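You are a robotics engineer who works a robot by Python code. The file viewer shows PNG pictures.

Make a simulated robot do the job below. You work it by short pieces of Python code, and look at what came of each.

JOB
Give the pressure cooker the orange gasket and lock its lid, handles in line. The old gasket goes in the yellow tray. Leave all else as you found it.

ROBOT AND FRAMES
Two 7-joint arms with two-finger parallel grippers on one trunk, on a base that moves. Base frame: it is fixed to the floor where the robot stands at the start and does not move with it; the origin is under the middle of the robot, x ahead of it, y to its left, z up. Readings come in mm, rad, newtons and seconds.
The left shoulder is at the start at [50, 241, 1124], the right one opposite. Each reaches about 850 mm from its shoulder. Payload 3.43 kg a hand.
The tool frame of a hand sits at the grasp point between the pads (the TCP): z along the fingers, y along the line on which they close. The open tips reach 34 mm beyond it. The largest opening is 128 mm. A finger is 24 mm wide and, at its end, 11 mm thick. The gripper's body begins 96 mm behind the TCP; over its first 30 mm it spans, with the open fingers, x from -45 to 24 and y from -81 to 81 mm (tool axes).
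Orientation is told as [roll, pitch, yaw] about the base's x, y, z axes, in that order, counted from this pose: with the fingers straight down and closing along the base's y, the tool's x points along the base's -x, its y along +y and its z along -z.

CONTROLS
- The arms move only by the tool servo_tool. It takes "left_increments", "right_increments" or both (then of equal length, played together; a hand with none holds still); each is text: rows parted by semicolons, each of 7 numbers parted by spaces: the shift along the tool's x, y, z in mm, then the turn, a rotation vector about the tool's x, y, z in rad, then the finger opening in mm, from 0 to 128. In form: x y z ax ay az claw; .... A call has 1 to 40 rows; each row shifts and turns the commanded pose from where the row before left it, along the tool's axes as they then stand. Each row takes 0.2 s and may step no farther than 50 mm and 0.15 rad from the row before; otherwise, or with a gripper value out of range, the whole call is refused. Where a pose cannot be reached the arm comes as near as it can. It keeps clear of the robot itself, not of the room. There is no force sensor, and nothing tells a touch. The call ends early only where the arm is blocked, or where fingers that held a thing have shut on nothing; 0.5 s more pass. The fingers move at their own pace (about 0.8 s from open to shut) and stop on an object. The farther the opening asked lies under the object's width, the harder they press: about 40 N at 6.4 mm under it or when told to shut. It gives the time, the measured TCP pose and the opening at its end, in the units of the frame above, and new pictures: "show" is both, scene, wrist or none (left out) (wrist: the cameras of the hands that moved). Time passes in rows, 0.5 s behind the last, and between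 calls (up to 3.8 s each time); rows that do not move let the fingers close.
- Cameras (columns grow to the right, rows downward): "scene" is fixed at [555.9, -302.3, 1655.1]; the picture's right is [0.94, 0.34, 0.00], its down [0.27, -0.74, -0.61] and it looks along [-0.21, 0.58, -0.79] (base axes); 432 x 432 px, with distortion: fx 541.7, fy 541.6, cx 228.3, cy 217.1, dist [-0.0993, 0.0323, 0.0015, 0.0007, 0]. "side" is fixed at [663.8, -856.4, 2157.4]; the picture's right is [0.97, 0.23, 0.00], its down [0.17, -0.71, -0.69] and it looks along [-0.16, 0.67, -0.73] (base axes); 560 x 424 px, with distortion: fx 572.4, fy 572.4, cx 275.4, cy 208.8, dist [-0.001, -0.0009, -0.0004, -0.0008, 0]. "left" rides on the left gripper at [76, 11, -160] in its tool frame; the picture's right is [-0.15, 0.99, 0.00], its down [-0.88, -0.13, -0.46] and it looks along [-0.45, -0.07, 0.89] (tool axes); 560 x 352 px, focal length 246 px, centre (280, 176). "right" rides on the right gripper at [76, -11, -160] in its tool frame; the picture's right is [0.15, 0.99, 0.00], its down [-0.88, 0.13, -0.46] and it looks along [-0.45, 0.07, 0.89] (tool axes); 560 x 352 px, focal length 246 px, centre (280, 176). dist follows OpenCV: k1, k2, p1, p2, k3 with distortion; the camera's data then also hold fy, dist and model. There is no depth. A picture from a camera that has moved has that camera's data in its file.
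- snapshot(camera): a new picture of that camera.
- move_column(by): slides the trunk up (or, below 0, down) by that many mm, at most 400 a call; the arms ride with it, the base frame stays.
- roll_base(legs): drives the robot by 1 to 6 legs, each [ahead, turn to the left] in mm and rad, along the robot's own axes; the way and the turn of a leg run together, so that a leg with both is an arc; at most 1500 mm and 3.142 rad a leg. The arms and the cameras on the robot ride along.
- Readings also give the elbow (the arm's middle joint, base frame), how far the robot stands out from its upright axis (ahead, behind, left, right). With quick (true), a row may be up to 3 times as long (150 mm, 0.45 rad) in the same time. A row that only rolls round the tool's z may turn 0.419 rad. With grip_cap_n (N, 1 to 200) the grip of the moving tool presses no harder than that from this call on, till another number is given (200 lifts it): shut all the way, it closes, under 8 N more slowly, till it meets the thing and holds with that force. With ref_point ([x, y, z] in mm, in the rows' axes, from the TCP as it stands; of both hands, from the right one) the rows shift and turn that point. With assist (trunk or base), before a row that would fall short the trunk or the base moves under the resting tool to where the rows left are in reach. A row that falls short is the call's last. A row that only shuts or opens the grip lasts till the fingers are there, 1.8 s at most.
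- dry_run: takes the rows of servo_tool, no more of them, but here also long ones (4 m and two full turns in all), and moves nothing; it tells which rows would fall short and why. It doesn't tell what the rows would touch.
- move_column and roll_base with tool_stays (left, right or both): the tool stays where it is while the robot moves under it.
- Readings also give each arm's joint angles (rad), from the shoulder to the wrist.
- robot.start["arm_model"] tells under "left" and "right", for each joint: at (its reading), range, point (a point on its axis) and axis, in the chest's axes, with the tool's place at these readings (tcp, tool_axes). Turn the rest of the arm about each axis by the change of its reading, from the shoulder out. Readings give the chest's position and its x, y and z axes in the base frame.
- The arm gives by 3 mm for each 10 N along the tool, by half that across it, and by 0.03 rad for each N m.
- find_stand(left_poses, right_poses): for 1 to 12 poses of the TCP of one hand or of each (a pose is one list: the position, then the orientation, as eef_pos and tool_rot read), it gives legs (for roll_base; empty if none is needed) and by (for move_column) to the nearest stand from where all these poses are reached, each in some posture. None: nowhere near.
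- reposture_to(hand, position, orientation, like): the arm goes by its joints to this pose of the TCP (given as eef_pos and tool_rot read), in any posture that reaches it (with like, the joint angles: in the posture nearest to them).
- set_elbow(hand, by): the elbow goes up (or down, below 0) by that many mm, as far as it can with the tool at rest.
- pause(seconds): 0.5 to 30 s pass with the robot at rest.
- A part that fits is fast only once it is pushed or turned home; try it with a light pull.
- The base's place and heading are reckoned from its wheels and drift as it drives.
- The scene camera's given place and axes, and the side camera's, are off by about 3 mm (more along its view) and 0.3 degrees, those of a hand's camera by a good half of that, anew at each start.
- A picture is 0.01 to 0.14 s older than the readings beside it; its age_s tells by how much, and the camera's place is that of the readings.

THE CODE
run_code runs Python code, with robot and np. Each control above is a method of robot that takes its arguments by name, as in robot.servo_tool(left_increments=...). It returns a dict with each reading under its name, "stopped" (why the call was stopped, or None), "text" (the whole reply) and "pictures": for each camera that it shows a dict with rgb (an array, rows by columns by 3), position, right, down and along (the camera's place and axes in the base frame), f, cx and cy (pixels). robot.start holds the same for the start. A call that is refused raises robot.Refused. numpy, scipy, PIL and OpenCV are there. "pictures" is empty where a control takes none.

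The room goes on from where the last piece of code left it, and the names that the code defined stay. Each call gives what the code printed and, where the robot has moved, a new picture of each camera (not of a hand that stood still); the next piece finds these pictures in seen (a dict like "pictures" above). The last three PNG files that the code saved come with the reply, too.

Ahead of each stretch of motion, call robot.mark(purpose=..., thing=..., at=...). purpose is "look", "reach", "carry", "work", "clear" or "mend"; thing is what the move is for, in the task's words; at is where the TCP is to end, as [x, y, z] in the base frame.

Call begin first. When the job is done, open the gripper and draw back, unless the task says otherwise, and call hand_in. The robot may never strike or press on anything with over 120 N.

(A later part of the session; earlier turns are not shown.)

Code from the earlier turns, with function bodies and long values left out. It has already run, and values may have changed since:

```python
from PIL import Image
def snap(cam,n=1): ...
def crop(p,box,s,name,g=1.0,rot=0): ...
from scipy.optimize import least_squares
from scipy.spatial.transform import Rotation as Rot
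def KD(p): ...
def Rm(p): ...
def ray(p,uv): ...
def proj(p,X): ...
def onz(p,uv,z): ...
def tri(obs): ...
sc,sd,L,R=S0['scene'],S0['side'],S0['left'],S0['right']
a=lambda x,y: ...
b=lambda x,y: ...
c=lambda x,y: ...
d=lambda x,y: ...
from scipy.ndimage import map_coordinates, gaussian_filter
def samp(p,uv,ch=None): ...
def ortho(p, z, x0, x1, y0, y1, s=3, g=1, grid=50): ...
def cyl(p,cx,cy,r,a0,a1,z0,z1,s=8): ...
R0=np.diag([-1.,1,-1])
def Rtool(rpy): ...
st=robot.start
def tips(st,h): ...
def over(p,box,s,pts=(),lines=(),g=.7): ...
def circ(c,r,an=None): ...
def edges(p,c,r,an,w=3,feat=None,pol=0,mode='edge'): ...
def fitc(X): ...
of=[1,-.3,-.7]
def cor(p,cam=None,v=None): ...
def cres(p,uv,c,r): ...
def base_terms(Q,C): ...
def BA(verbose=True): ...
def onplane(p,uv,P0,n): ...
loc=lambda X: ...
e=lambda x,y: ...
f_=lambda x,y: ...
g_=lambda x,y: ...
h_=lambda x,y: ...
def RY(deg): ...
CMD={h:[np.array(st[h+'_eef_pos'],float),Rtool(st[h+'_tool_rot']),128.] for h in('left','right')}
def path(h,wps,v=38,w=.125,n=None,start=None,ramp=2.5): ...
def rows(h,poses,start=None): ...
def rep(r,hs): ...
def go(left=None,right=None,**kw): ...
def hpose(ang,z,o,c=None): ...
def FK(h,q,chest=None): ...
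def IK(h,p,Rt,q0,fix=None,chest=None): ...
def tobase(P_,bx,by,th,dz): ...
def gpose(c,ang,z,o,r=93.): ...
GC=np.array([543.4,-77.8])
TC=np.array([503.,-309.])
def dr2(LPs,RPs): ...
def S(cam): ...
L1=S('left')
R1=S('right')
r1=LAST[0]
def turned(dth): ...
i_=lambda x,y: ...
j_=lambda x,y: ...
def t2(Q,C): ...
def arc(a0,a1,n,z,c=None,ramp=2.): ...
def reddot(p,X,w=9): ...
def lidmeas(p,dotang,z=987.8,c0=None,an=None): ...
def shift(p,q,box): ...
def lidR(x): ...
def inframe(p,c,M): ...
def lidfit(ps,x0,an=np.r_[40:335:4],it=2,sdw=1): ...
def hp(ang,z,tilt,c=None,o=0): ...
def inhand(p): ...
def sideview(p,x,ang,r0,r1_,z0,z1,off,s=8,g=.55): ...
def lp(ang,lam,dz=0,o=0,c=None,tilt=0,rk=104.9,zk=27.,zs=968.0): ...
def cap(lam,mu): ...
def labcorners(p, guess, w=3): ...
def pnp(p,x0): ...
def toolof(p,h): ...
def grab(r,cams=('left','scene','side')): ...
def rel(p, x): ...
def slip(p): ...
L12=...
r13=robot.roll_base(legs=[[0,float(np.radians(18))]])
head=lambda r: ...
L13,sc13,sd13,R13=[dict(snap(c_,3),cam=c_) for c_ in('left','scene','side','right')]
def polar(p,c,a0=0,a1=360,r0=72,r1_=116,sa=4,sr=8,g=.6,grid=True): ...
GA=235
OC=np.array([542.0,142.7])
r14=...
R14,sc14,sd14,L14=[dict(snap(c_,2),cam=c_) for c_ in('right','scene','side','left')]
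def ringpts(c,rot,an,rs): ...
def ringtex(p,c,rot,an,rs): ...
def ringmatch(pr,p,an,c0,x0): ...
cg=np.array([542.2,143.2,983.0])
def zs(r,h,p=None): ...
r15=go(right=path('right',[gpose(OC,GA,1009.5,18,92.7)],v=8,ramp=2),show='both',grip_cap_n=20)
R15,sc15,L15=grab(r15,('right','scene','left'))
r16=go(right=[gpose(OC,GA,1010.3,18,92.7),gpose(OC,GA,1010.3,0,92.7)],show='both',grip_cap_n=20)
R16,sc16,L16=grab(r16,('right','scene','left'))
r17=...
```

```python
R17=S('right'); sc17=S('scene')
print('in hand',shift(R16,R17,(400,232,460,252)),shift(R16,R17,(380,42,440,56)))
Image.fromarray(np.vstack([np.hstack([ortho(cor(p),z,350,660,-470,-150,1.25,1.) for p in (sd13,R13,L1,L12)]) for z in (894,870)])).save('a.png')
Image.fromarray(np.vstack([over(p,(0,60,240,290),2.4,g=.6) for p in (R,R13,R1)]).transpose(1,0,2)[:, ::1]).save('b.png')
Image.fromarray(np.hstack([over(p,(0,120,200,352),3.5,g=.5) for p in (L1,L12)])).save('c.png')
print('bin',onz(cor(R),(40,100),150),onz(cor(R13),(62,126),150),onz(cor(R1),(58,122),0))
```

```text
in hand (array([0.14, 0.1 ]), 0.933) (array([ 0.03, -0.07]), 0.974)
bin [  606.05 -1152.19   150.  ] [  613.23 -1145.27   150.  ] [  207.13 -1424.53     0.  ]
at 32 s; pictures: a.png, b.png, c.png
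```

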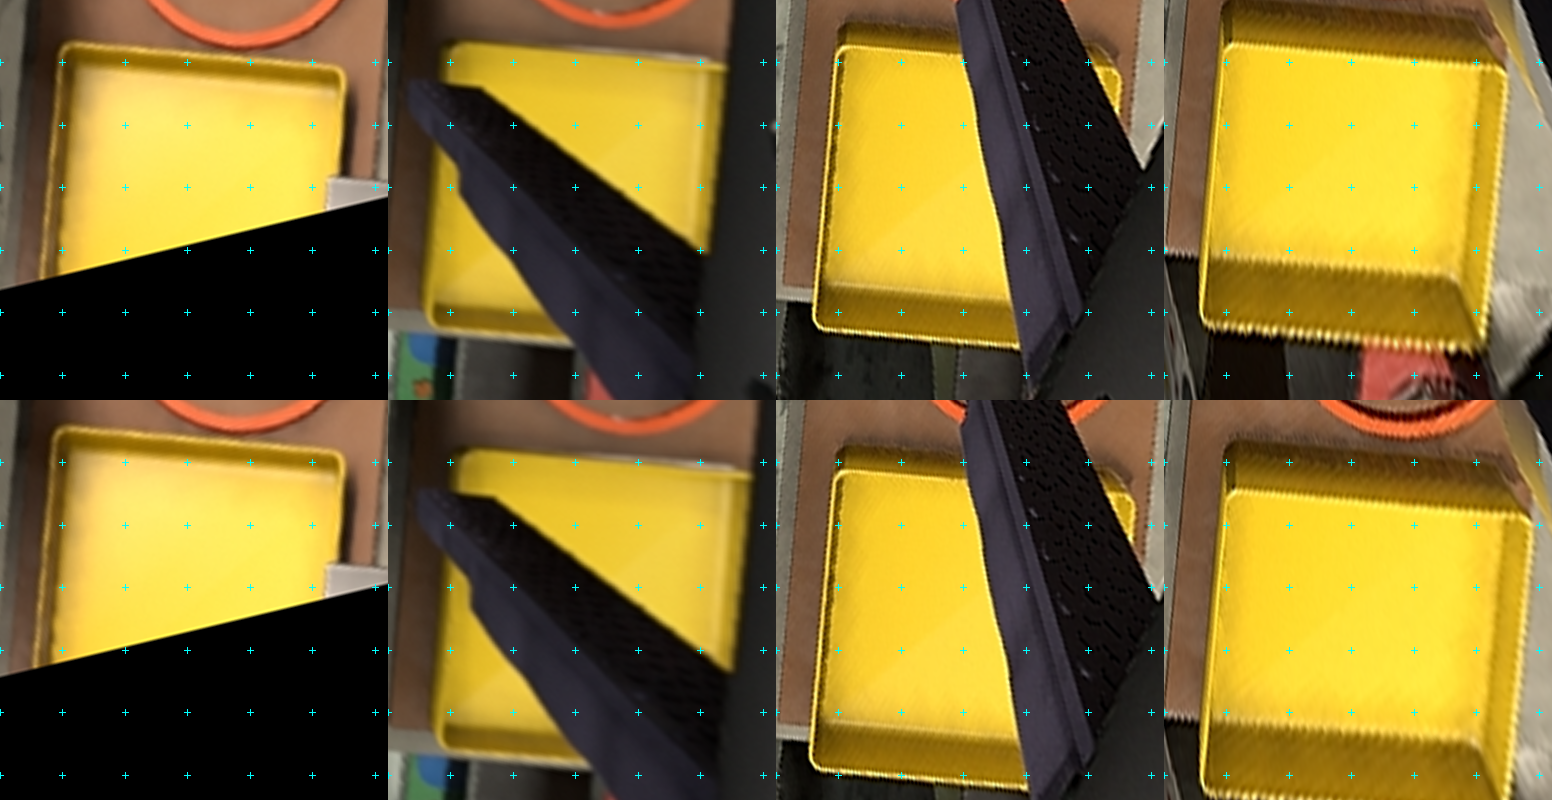

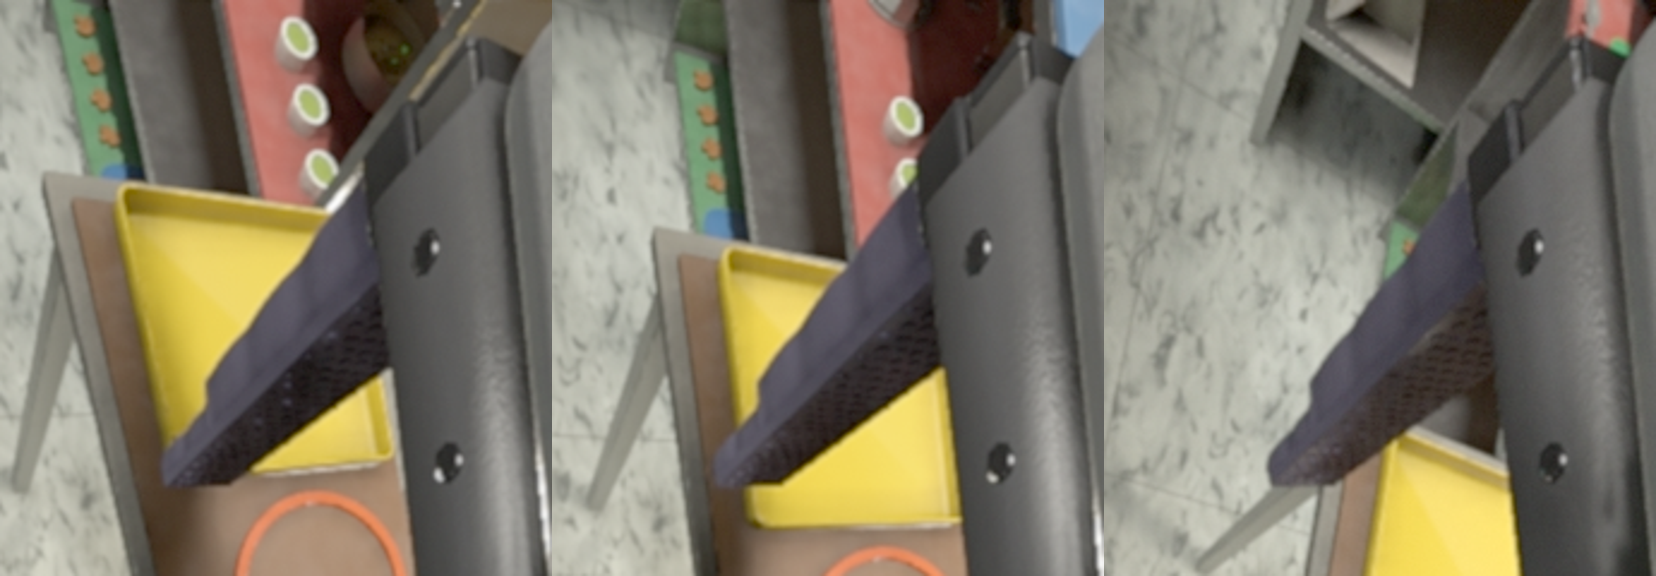

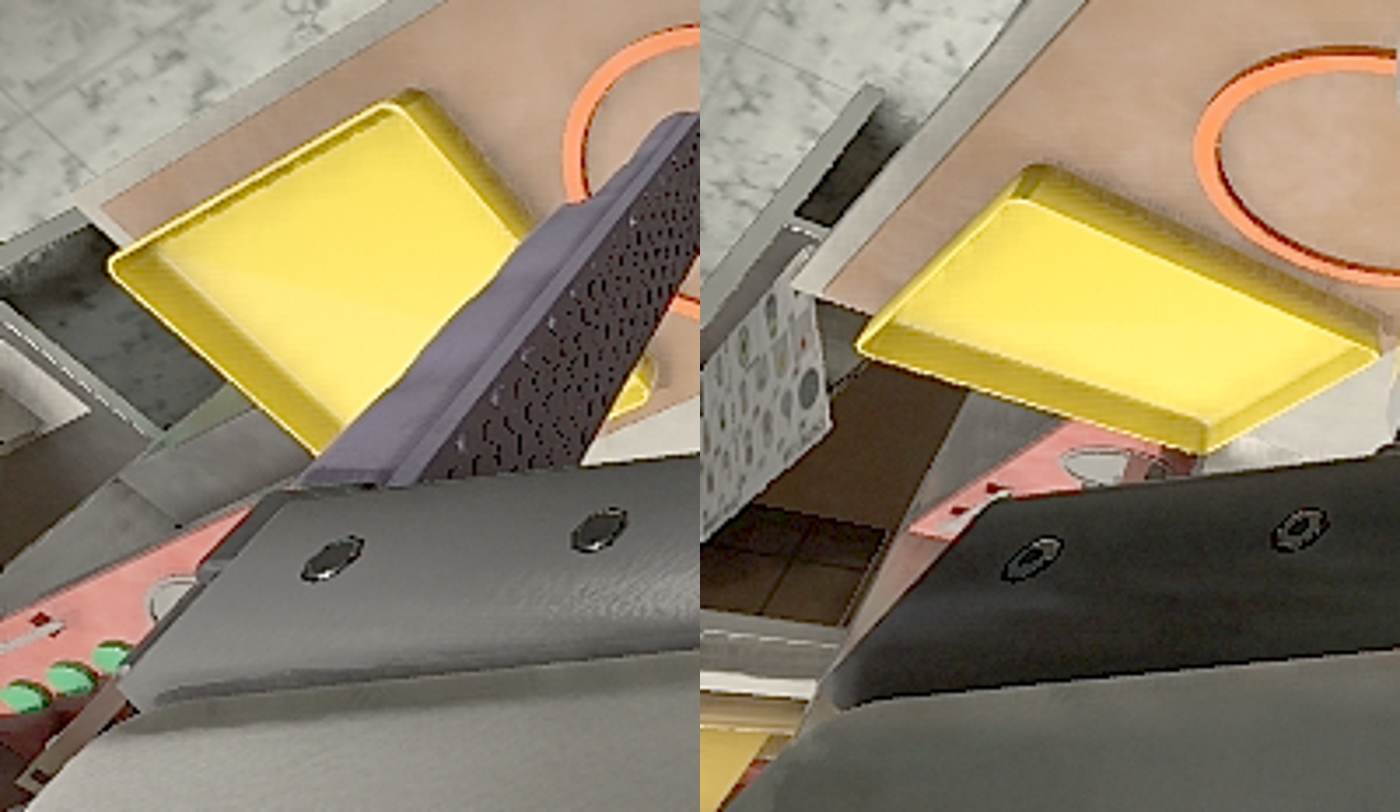

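```python
TC=np.array([503.,-307.])
pl=path('right',[gpose([524,-65],229,1026,0,92.7),gpose(TC+[3,28],222.5,962,0,92.7),gpose(TC,222,935,0,92.7),gpose(TC,222,904.5,0,92.7)],v=36,ramp=4)
t=robot.dry_run(right_increments=rows('right',pl))['text']; print(t,len(pl)); print(np.array([x[0] for x in pl])[-7:])
if 'every row' in t:
    robot.mark(purpose='carry',thing='old gasket',at=pl[-1][0].tolist())
    r18=go(right=pl,show='wrist'); zs(r18,'right',r18['pictures']['right'])
```

```text
every row is in reach 18
[[ 445.35 -279.88  991.88]
 [ 441.42 -311.72  977.85]
 [ 437.75 -340.9   962.42]
 [ 434.43 -366.57  942.29]
 [ 434.11 -369.03  923.17]
 [ 434.11 -369.03  909.4 ]
 [ 434.11 -369.03  904.5 ]]
t 36.1 stopped None chest [0.7, -0.2, 1124.4]
right [434.1, -369.4, 905.3] [0.0, 0.001, -0.835] open 10.0 elbow [170.5, -511.1, 1183.9] q [1.96, 0.997, -2.033, 1.723, -1.382, 1.412, -1.744]
   err [-0.01 -0.37  0.8 ] mrad [0.74 0.67 2.76]
z errs [0.8  1.73 0.21]
at 36 s; pictures: scene, right, side
```

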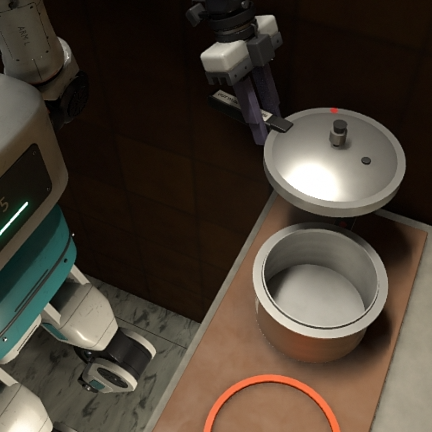

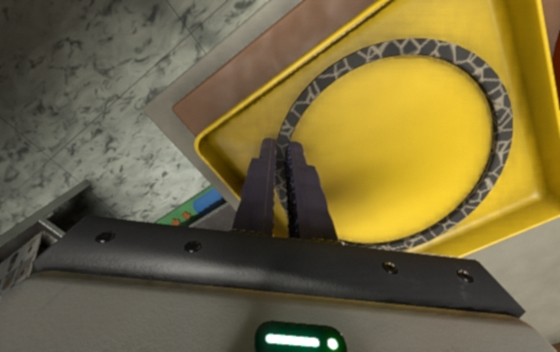

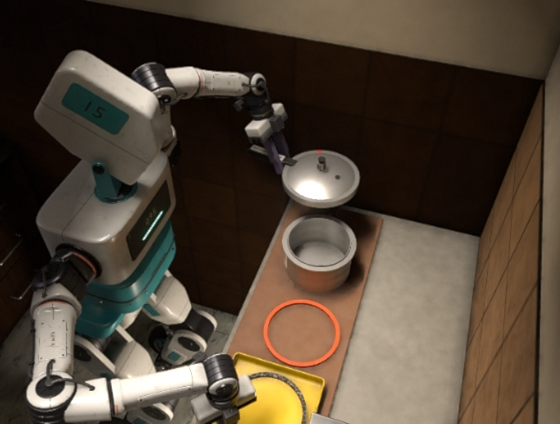

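```python
R18=S('right'); sc18=S('scene'); L18=dict(snap('left',2),cam='left'); sd18=S('side')
GCc=np.array([543.7,-77.5]); GB=226
robot.mark(purpose='clear',thing='old gasket',at=gpose(TC,222,950,20,92.7)[0].tolist())
go(right=[gpose(TC,222,904.5,20,92.7)])
pl=path('right',[gpose(TC,222,925,20,92.7),gpose(TC+[8,45],223,955,22,92.7),gpose(GCc+[-4,-25],GB,952,22,92.7),gpose(GCc,GB,935,22,92.7),gpose(GCc,GB,920,22,92.7)],v=32,ramp=3)
print(np.array([x[0] for x in pl]))
robot.mark(purpose='reach',thing='orange gasket',at=gpose(GCc,GB,901,20,92.7)[0].tolist())
r19=go(right=pl)
```

```text
t 36.8 stopped None chest [0.7, -0.2, 1124.4]
right [433.6, -369.6, 905.5] [0.0, 0.001, -0.835] open 19.3 elbow [171.0, -509.4, 1185.6] q [1.96, 0.998, -2.033, 1.724, -1.384, 1.414, -1.744]
   err [-0.51 -0.57  1.  ] mrad [0.74 0.67 2.76]
[[ 434.11 -369.03  910.27]
 [ 434.11 -369.03  925.14]
 [ 437.25 -353.91  944.44]
 [ 443.79 -322.41  955.  ]
 [ 449.95 -293.31  954.91]
 [ 456.67 -262.06  954.63]
 [ 463.44 -230.13  954.1 ]
 [ 469.76 -198.98  953.26]
 [ 475.15 -170.09  952.05]
 [ 479.07 -145.71  939.29]
 [ 479.31 -144.18  925.8 ]
 [ 479.31 -144.18  920.  ]]
t 39.7 stopped None chest [0.3, 0.2, 1124.7]
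right [478.1, -143.9, 921.5] [0.002, 0.002, -0.773] open 22.7 elbow [294.6, -374.4, 1208.3] q [1.888, 0.401, -1.911, 1.543, -1.265, 1.374, -1.408]
   err [-1.21  0.28  1.5 ] mrad [ 2.83  0.04 -5.06]
at 40 s; pictures: scene, right, side
```

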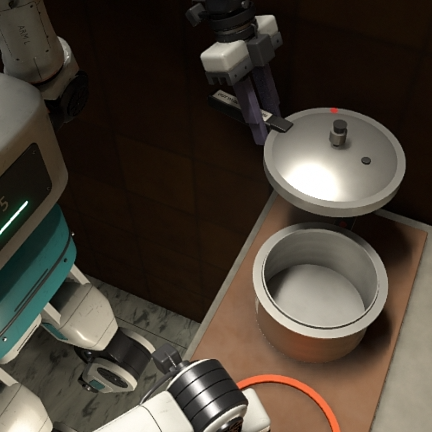

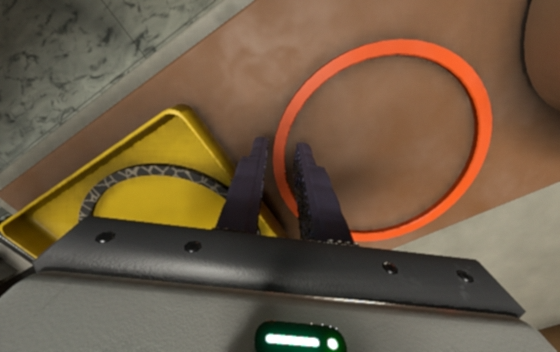

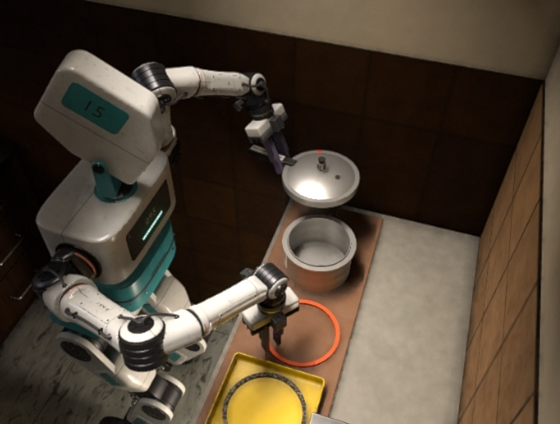

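```python
R19=dict(snap('right',2),cam='right')
def tframe(p):
    # fixed mount of the right camera, averaged, in a frame at the TCP: y along closing, z up
    q=dict(p); q['position']=MP; q['right'],q['down'],q['along']=MR; return cor(q)
prs=[(st,R),(r1,R1),(r13,R13),(r14,R14),(r15,R15),(r16,R16),(r17,R17),(r18,R18),(r19,R19)]
MP=np.mean([R0@Rtool(r['right_tool_rot']).T@(p['position']-r['right_eef_pos']) for r,p in prs],0)
MR=np.mean([Rm(p)@Rtool(r['right_tool_rot'])@R0 for r,p in prs],0); print(MP,MR)
def ringmatch2(q,rot,an,x0):
    rs=np.arange(88.5,97.6,.5); T=ringtex(cor(sc13),cg,0,an,rs)
    s=least_squares(lambda x:(ringtex(q,x[:3],x[3],an,rs)-T).ravel(),np.r_[x0,rot],x_scale=[1,1,2,.5],jac='3-point',loss='soft_l1'); return s.x,np.sqrt((s.fun**2).mean())
an=np.r_[-25:55:.4,132:222:.4]
for nm,p,z in (('14',R14,-49),('15',R15,-29),('16',R16,-29),('17',R17,-29),('18',R18,-29)): print(nm,ringmatch2(tframe(p),35,an,[0,93,z]))
def ringfit(q,x0,an,tilt=False,feat=of,sg=1):
    x=np.r_[x0,0,0,0.]
    for w in (4,2.5):
        eo=edges(q,x[:3],98.5,an,w,pol=-sg,feat=feat); ei=edges(q,x[:3]-[0,0,3],87.5,an,w+1,pol=sg,feat=feat)
        def f(x):
            qq=inframe(q,x[:3],Rot.from_rotvec([x[3]*1e-3,x[4]*1e-3,0]).as_matrix()); t,l=np.zeros(3),np.array([0,0,-6.])
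            return np.r_[np.minimum(cres(qq,eo,t,98),cres(qq,eo,l,98))-x[5],np.maximum(cres(qq,ei,t,88),cres(qq,ei,l,88))+x[5],x[3:5]*(0.02 if tilt else 10)]
        s=least_squares(f,x,loss='soft_l1',f_scale=.3); x=s.x
    return x,np.median(abs(s.fun))
print('old in tray',ringfit(tframe(R18),[0,93,-29],np.r_[10:255:3],feat=[-.5,-.5,1]))
print('orange',ringfit(tframe(R19),[0,93,-49],np.r_[0:290:3]))
print('orange world',ringfit(cor(R19),np.r_[GC,872],np.r_[-45:245:3]),ringfit(cor(R14),np.r_[GC,872],np.r_[35:75:4,115:285:4]),ringfit(cor(sc13),np.r_[GC,872],np.r_[25:190:3]))
Image.fromarray(np.vstack([polar(cor(p),np.array([542.2,143.2,977])) for p in (sc18,L18)])).save('a.png')
Image.fromarray(over(sc18,(245,210,395,370),7,g=.9)).save('b.png')
Image.fromarray(over(L18,(135,150,235,250),10,g=.6)).rotate(180).save('c.png')
```

```text
[-74.88 -10.13 160.31] [[-0.15  0.99 -0.  ]
 [ 0.88  0.13  0.46]
 [ 0.45  0.07 -0.89]]
14 (array([ -0.63,  94.21, -47.96,  35.  ]), np.float64(0.3510129445277933))
15 (array([ -0.67,  93.81, -28.47,  35.  ]), np.float64(0.5452723676499256))
16 (array([  0.8 ,  93.33, -28.32,  34.26]), np.float64(0.5608366943190999))
17 (array([  0.77,  93.18, -28.24,  34.24]), np.float64(0.6060993189333439))
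18 (array([  0.68,  93.06, -28.45,  34.19]), np.float64(0.6892260300283034))
old in tray (array([  0.44,  93.6 , -28.96,   0.  ,   0.  ,   0.03]), np.float64(0.21129643929768896))
orange (array([  0.66,  92.71, -46.85,  -0.  ,   0.  ,  -0.72]), np.float64(0.5996114081034538))
orange world (array([543.06, -75.83, 874.39,   0.  ,   0.  ,  -0.72]), np.float64(0.6470629649806733)) (array([544.56, -78.3 , 874.13,   0.  ,  -0.  ,  -0.44]), np.float64(0.26969546559970453)) (array([542.33, -77.63, 873.12,  -0.  ,   0.  ,  -0.33]), np.float64(0.08831243117031992))
at 40 s; pictures: a.png, b.png, c.png
```

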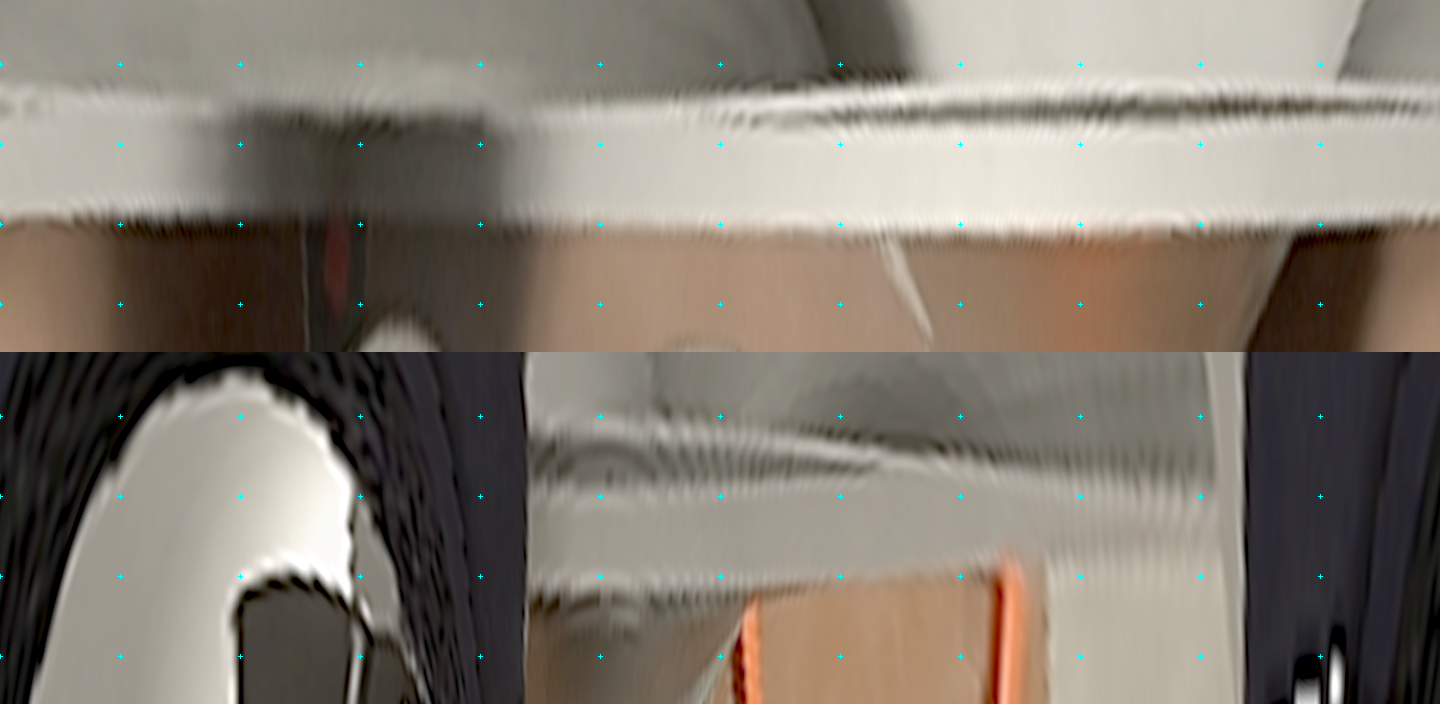

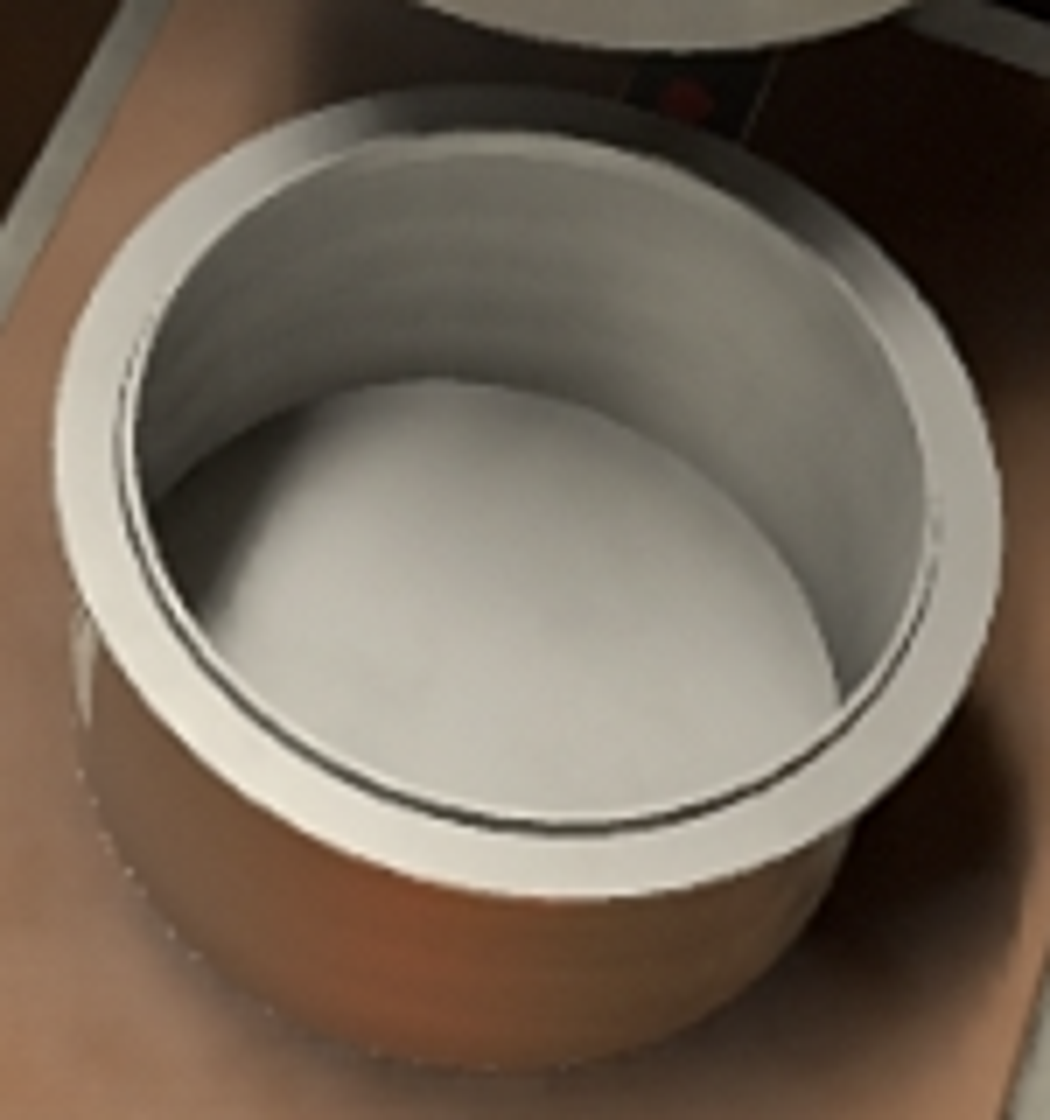

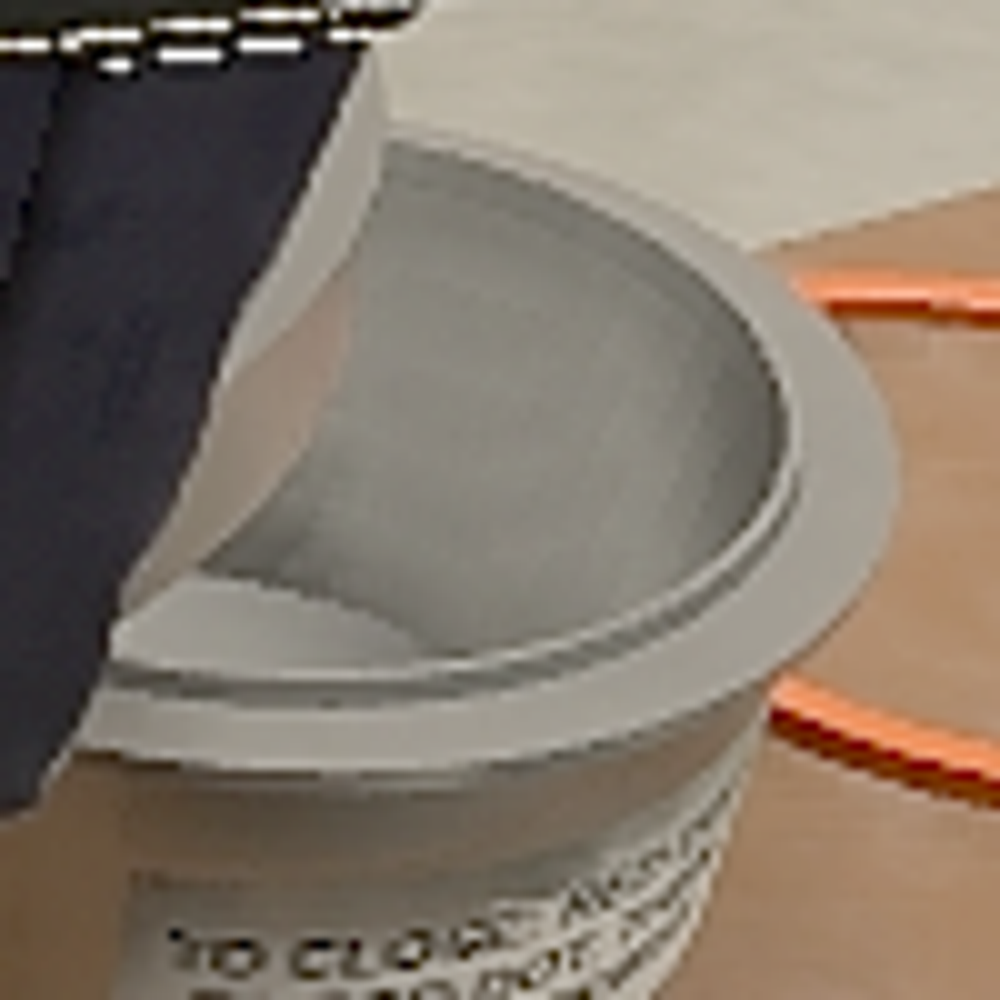

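```python
def outerfit(q,x0,an,feat=of,R_=98):
    x=np.array(x0,float)
    for w in (4,2.5):
        eo=edges(q,x,98,an,w,pol=-1,feat=feat); s=least_squares(lambda x:cres(q,eo,x,R_),x,loss='soft_l1',f_scale=.3); x=s.x
    return x,np.median(abs(s.fun)).round(2)
an=np.r_[10:200:3]
print(outerfit(tframe(R18),[0,93,-29],an,[-.5,-.5,1]))
for ft in (of,[1,0,0],[1,-1,0],[.5,0,-1]): print(outerfit(tframe(R19),[0,93,-49],an,ft),outerfit(tframe(R19),[0,93,-49],np.r_[0:280:3],ft))
Image.fromarray(np.vstack([polar(tframe(R18),[.6,93.3,-28.6],g=1),polar(tframe(R19),[.7,92.8,-47.5],g=1)])).save('a.png')
```

```text
(array([  0.43,  94.38, -29.42]), np.float64(0.09))
(array([  0.66,  92.34, -48.4 ]), np.float64(0.06)) (array([  0.64,  92.37, -48.46]), np.float64(0.08))
(array([  0.71,  92.3 , -48.24]), np.float64(0.07)) (array([  0.75,  92.63, -48.54]), np.float64(0.11))
(array([  0.66,  92.3 , -48.28]), np.float64(0.07)) (array([  0.62,  92.31, -48.3 ]), np.float64(0.09))
(array([  0.68,  92.29, -48.78]), np.float64(0.09)) (array([  0.52,  91.66, -48.23]), np.float64(0.19))
at 40 s; pictures: a.png
```

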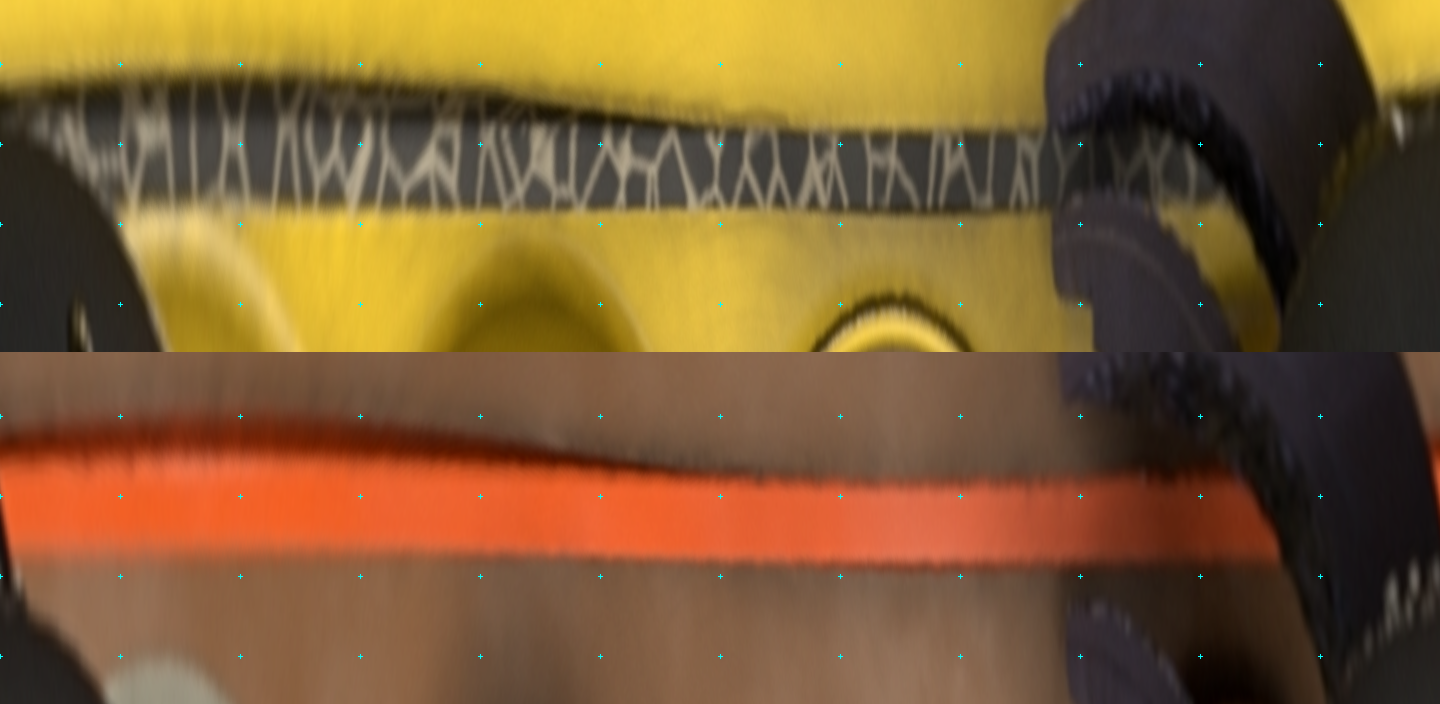

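```python
GCc=GCc+np.array([-.4,-.5])
r20=go(right=path('right',[gpose(GCc,GB,900.4,18,92.7)],v=9,ramp=2)+[gpose(GCc,GB,900.4,0,92.7)],show='wrist',grip_cap_n=20)
R20=dict(r20['pictures']['right'],cam='right'); zs(r20,'right',R20)
print(outerfit(tframe(R20),[0,93,-29],np.r_[10:255:3]))
e_=edges(cor(sc18),[542.2,143.2,977],100,np.r_[-30:50:3,135:330:3],2,pol=-1,feat=[0,.3,.7]); print('seat',fitc(onz(cor(sc18),e_,977)),fitc(onz(cor(sc18),e_,976)))
e_=edges(cor(sc13),cg,88,np.r_[225:320:3],2,pol=-1,feat=[0,.3,.7]); print(np.median(np.hypot(*(onz(cor(sc13),e_,983)[:,:2]-cg[:2]).T)))
```

```text
t 41.8 stopped None chest [0.2, 0.2, 1124.7]
right [480.0, -146.2, 900.3] [-0.003, 0.002, -0.769] open 8.8 elbow [296.5, -377.9, 1199.9] q [1.854, 0.401, -1.927, 1.545, -1.295, 1.344, -1.407]
   err [ 1.09 -1.52 -0.1 ] mrad [-0.77  3.52 -1.05]
z errs [-0.1   0.88 -0.14]
(array([  0.62,  92.83, -28.13]), np.float64(0.11))
seat (array([541.56, 142.3 ,  99.81]), np.float64(0.12554461399354722)) (array([541.54, 142.95,  99.96]), np.float64(0.12572599215928193))
87.01814670485328
at 42 s; pictures: scene, right, side
```

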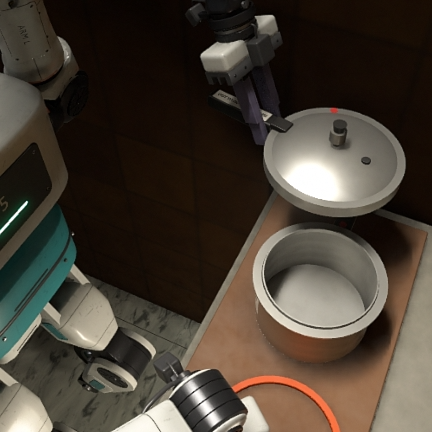

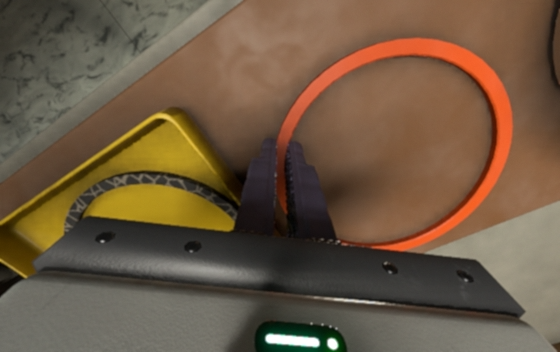

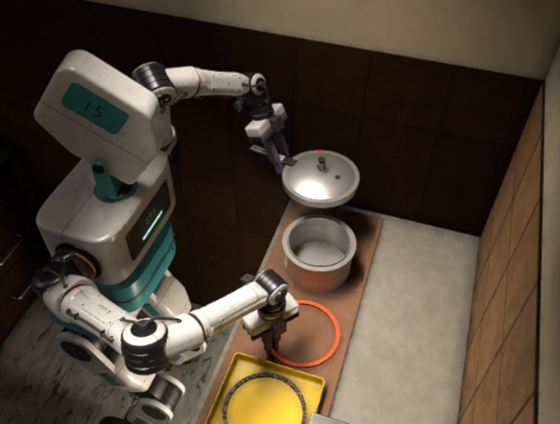

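```python
OC2=np.array([540.9,143.35])
pl=path('right',[gpose(GCc,GB,985,0,92.7),gpose(GCc+[0,14],GB+1,1025,0,92.7),gpose(GCc+[0,55],GB+3,1040,0,92.7),gpose(OC2+[0,-25],GA-.5,1036,0,92.7),gpose(OC2,GA,1019,0,92.7)],v=30,ramp=4)
t=robot.dry_run(right_increments=rows('right',pl))['text']; print(t,len(pl))
if 'every row' in t:
    robot.mark(purpose='carry',thing='orange gasket',at=gpose(OC2,GA,1010,0,92.7)[0].tolist())
    r21=go(right=pl)
```

```text
every row is in reach 16
t 45.5 stopped None chest [0.6, -0.6, 1123.8]
right [487.3, 67.0, 1018.5] [-0.002, -0.003, -0.614] open 8.7 elbow [309.9, -175.2, 1232.1] q [1.962, -0.262, -1.751, 0.853, -1.107, 1.616, -1.536]
   err [-0.43 -0.41 -0.5 ] mrad [-3.36 -1.31 -3.14]
at 45 s; pictures: scene, right, side
```

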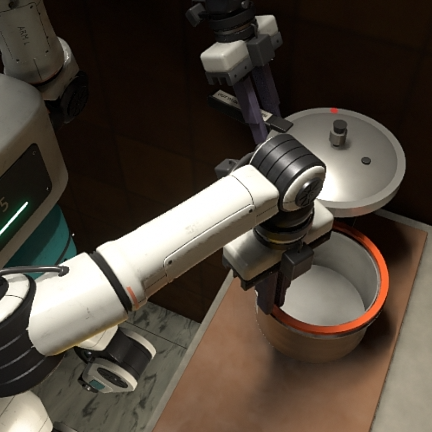

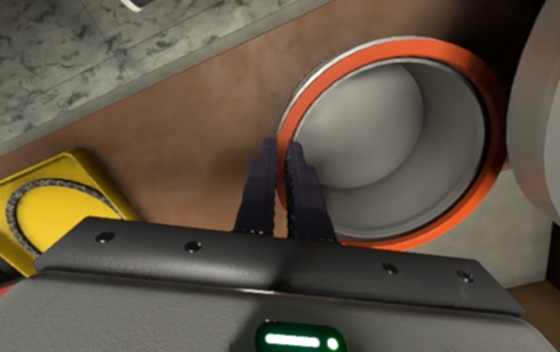

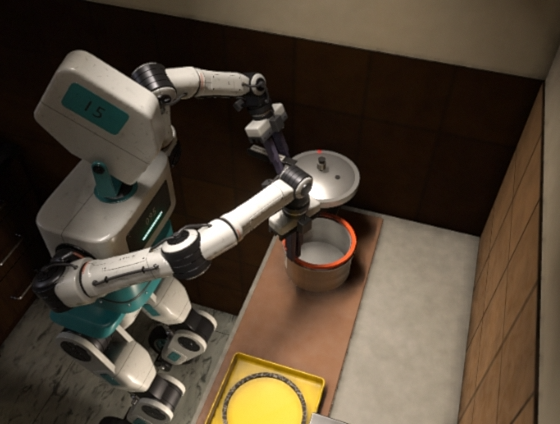

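```python
R21,sc21,L21=[dict(snap(c_,2),cam=c_) for c_ in('right','scene','left')]
xo=outerfit(tframe(R21),[0,93,-29],np.r_[10:75:3,150:215:3]); print('in hand',xo)
def lipfit(q,c,an=np.r_[185:255:3]):
    e_=edges(q,c,83.3,an,3,pol=1); e2=edges(q,np.array(c)-[0,0,3.5],100,np.r_[200:250:3],3,pol=-1,feat=[0,.3,.7])
    s=least_squares(lambda x:np.r_[cres(q,e_,np.r_[x,c[2]],83.3),cres(q,e2,np.r_[x,c[2]-3.5],100)],c[:2],loss='soft_l1',f_scale=.3); return s.x,np.median(abs(s.fun)).round(2)
print('seat in tool',lipfit(tframe(R14),[-.7,93,-50.5]),lipfit(tframe(R15),[-.7,93,-31]),lipfit(tframe(R21),[.6,93,-39.7]))
q=cor(sc21); an=np.r_[255:400:3]
for z in (991,992): 
    e_=edges(q,[541,142,z],98,np.r_[-10:55:3],3,pol=-1,feat=of); e2=edges(q,[541,142,z],88,np.r_[255:340:3],3,pol=1,feat=of)
    print(z,least_squares(lambda x:np.r_[cres(q,e_,np.r_[x,z],98),cres(q,e2,np.r_[x,z],88)],[541,142]).x)
Image.fromarray(np.vstack([polar(tframe(R15),[-.69,92.7,-31],g=.7),polar(tframe(R21),[xo[0][0],xo[0][1],-39.7],g=.7),polar(q,[541.55,142.3,991.7])])).save('a.png')
print(shift(sc15,sc21,(254,285,296,316)),proj(q,r21['right_eef_pos'])-proj(q,r15['right_eef_pos']))
```

```text
in hand (array([  0.68,  94.2 , -29.37]), np.float64(0.25))
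seat in tool (array([-1.3 , 93.42]), np.float64(0.16)) (array([-1.38, 92.96]), np.float64(0.15)) (array([ 0.57, 94.6 ]), np.float64(0.13))
991 [541.03 141.62]
992 [540.86 141.03]
(array([-2.93, -3.19]), 0.919) [-1.64 -4.43]
at 45 s; pictures: a.png
```

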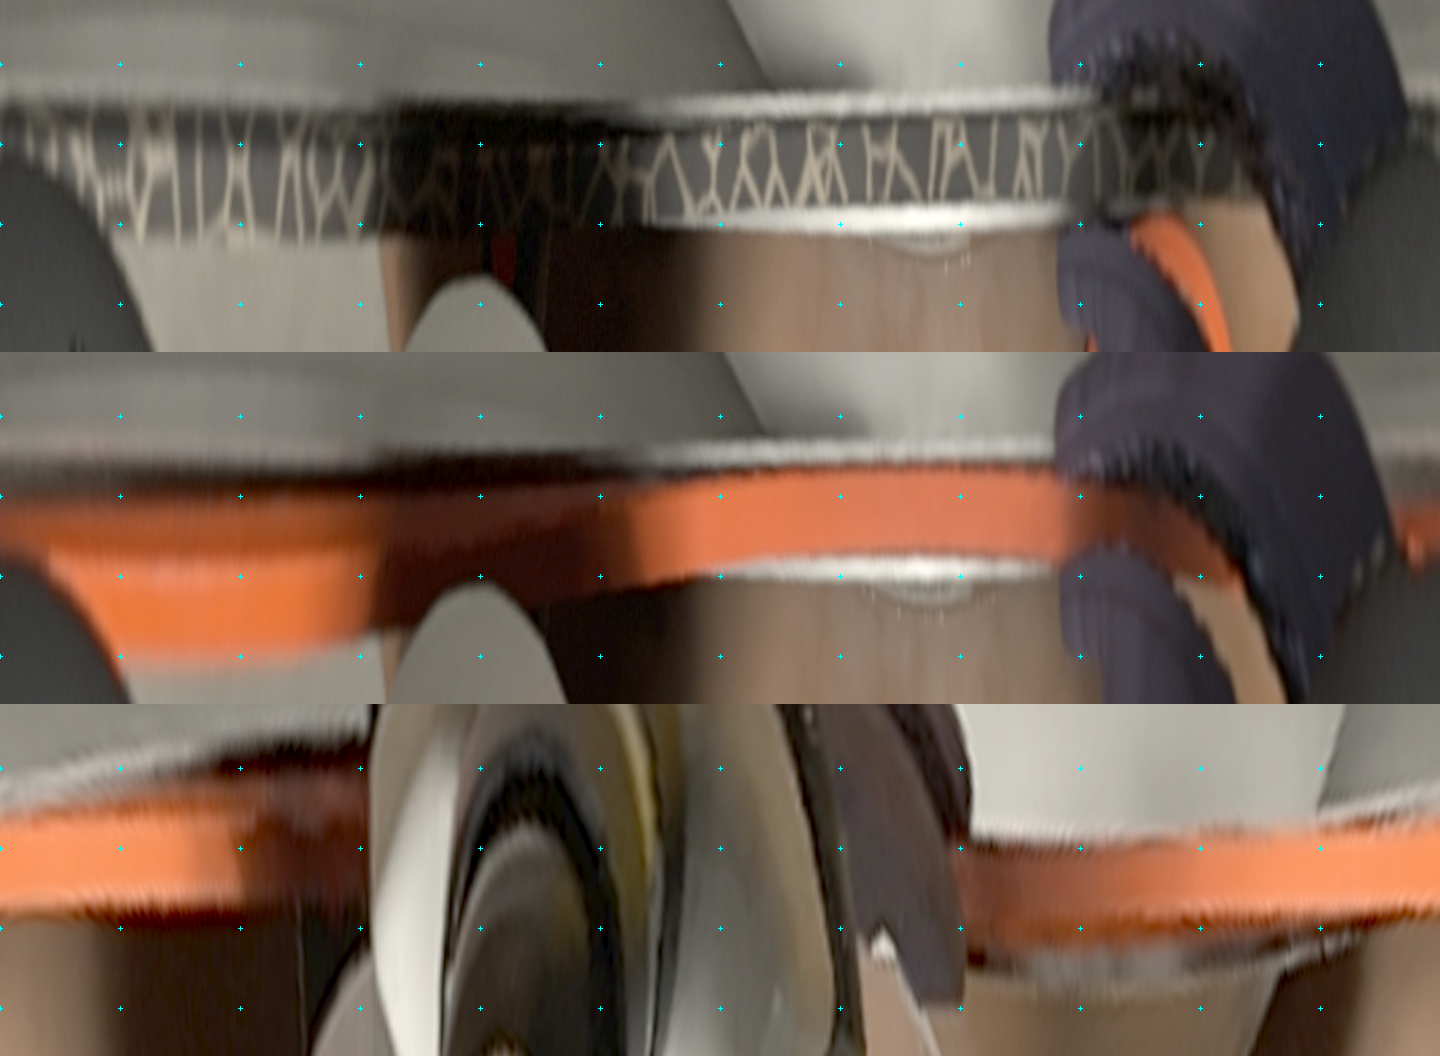

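```python
OC3=OC2+[.85,1.0]
r22=go(right=[gpose(OC3,GA,1016.5,0,92.7),gpose(OC3,GA,1013.5,0,92.7),gpose(OC3,GA,1011,0,92.7),gpose(OC3,GA,1009.8,0,92.7)],show='both')
R22,sc22,L22=grab(r22,('right','scene','left')); zs(r22,'right',R22)
print('in hand',outerfit(tframe(R22),[0,93,-29],np.r_[10:75:3,150:215:3]),'seat',lipfit(tframe(R22),[.6,93,-31]))
q=cor(sc22)
def scring(q,z):
    e_=edges(q,[541,142,z],98,np.r_[-10:55:3],3,pol=-1,feat=of); e2=edges(q,[541,142,z],88,np.r_[255:340:3],3,pol=1,feat=of)
    return least_squares(lambda x:np.r_[cres(q,e_,np.r_[x,z],98),cres(q,e2,np.r_[x,z],88)],[541,142]).x
print(scring(q,983))
Image.fromarray(np.vstack([polar(tframe(R15),[-.69,92.7,-31],g=.7),polar(tframe(R22),[.62,93,-31],g=.7),polar(q,[541.55,142.3,983]),polar(cor(sc13),[541.55,142.3,983])])).save('a.png')
Image.fromarray(np.hstack([over(p,(125,160,215,245),9,g=.6) for p in (L22,L15)])).rotate(180).save('c.png')
```

```text
t 46.4 stopped None chest [0.4, -0.5, 1123.9]
right [488.1, 67.7, 1011.1] [0.002, 0.0, -0.614] open 8.7 elbow [306.6, -173.7, 1230.5] q [1.946, -0.26, -1.756, 0.859, -1.114, 1.6, -1.534]
   err [-0.48 -0.71  1.3 ] mrad [ 1.64 -1.15 -3.13]
z errs [1.3  0.87 0.77]
in hand (array([  0.8 ,  94.18, -29.35]), np.float64(0.21)) seat (array([ 0.35, 92.86]), np.float64(0.15))
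[542.22 143.06]
at 46 s; pictures: scene, right, side, a.png, c.png
```

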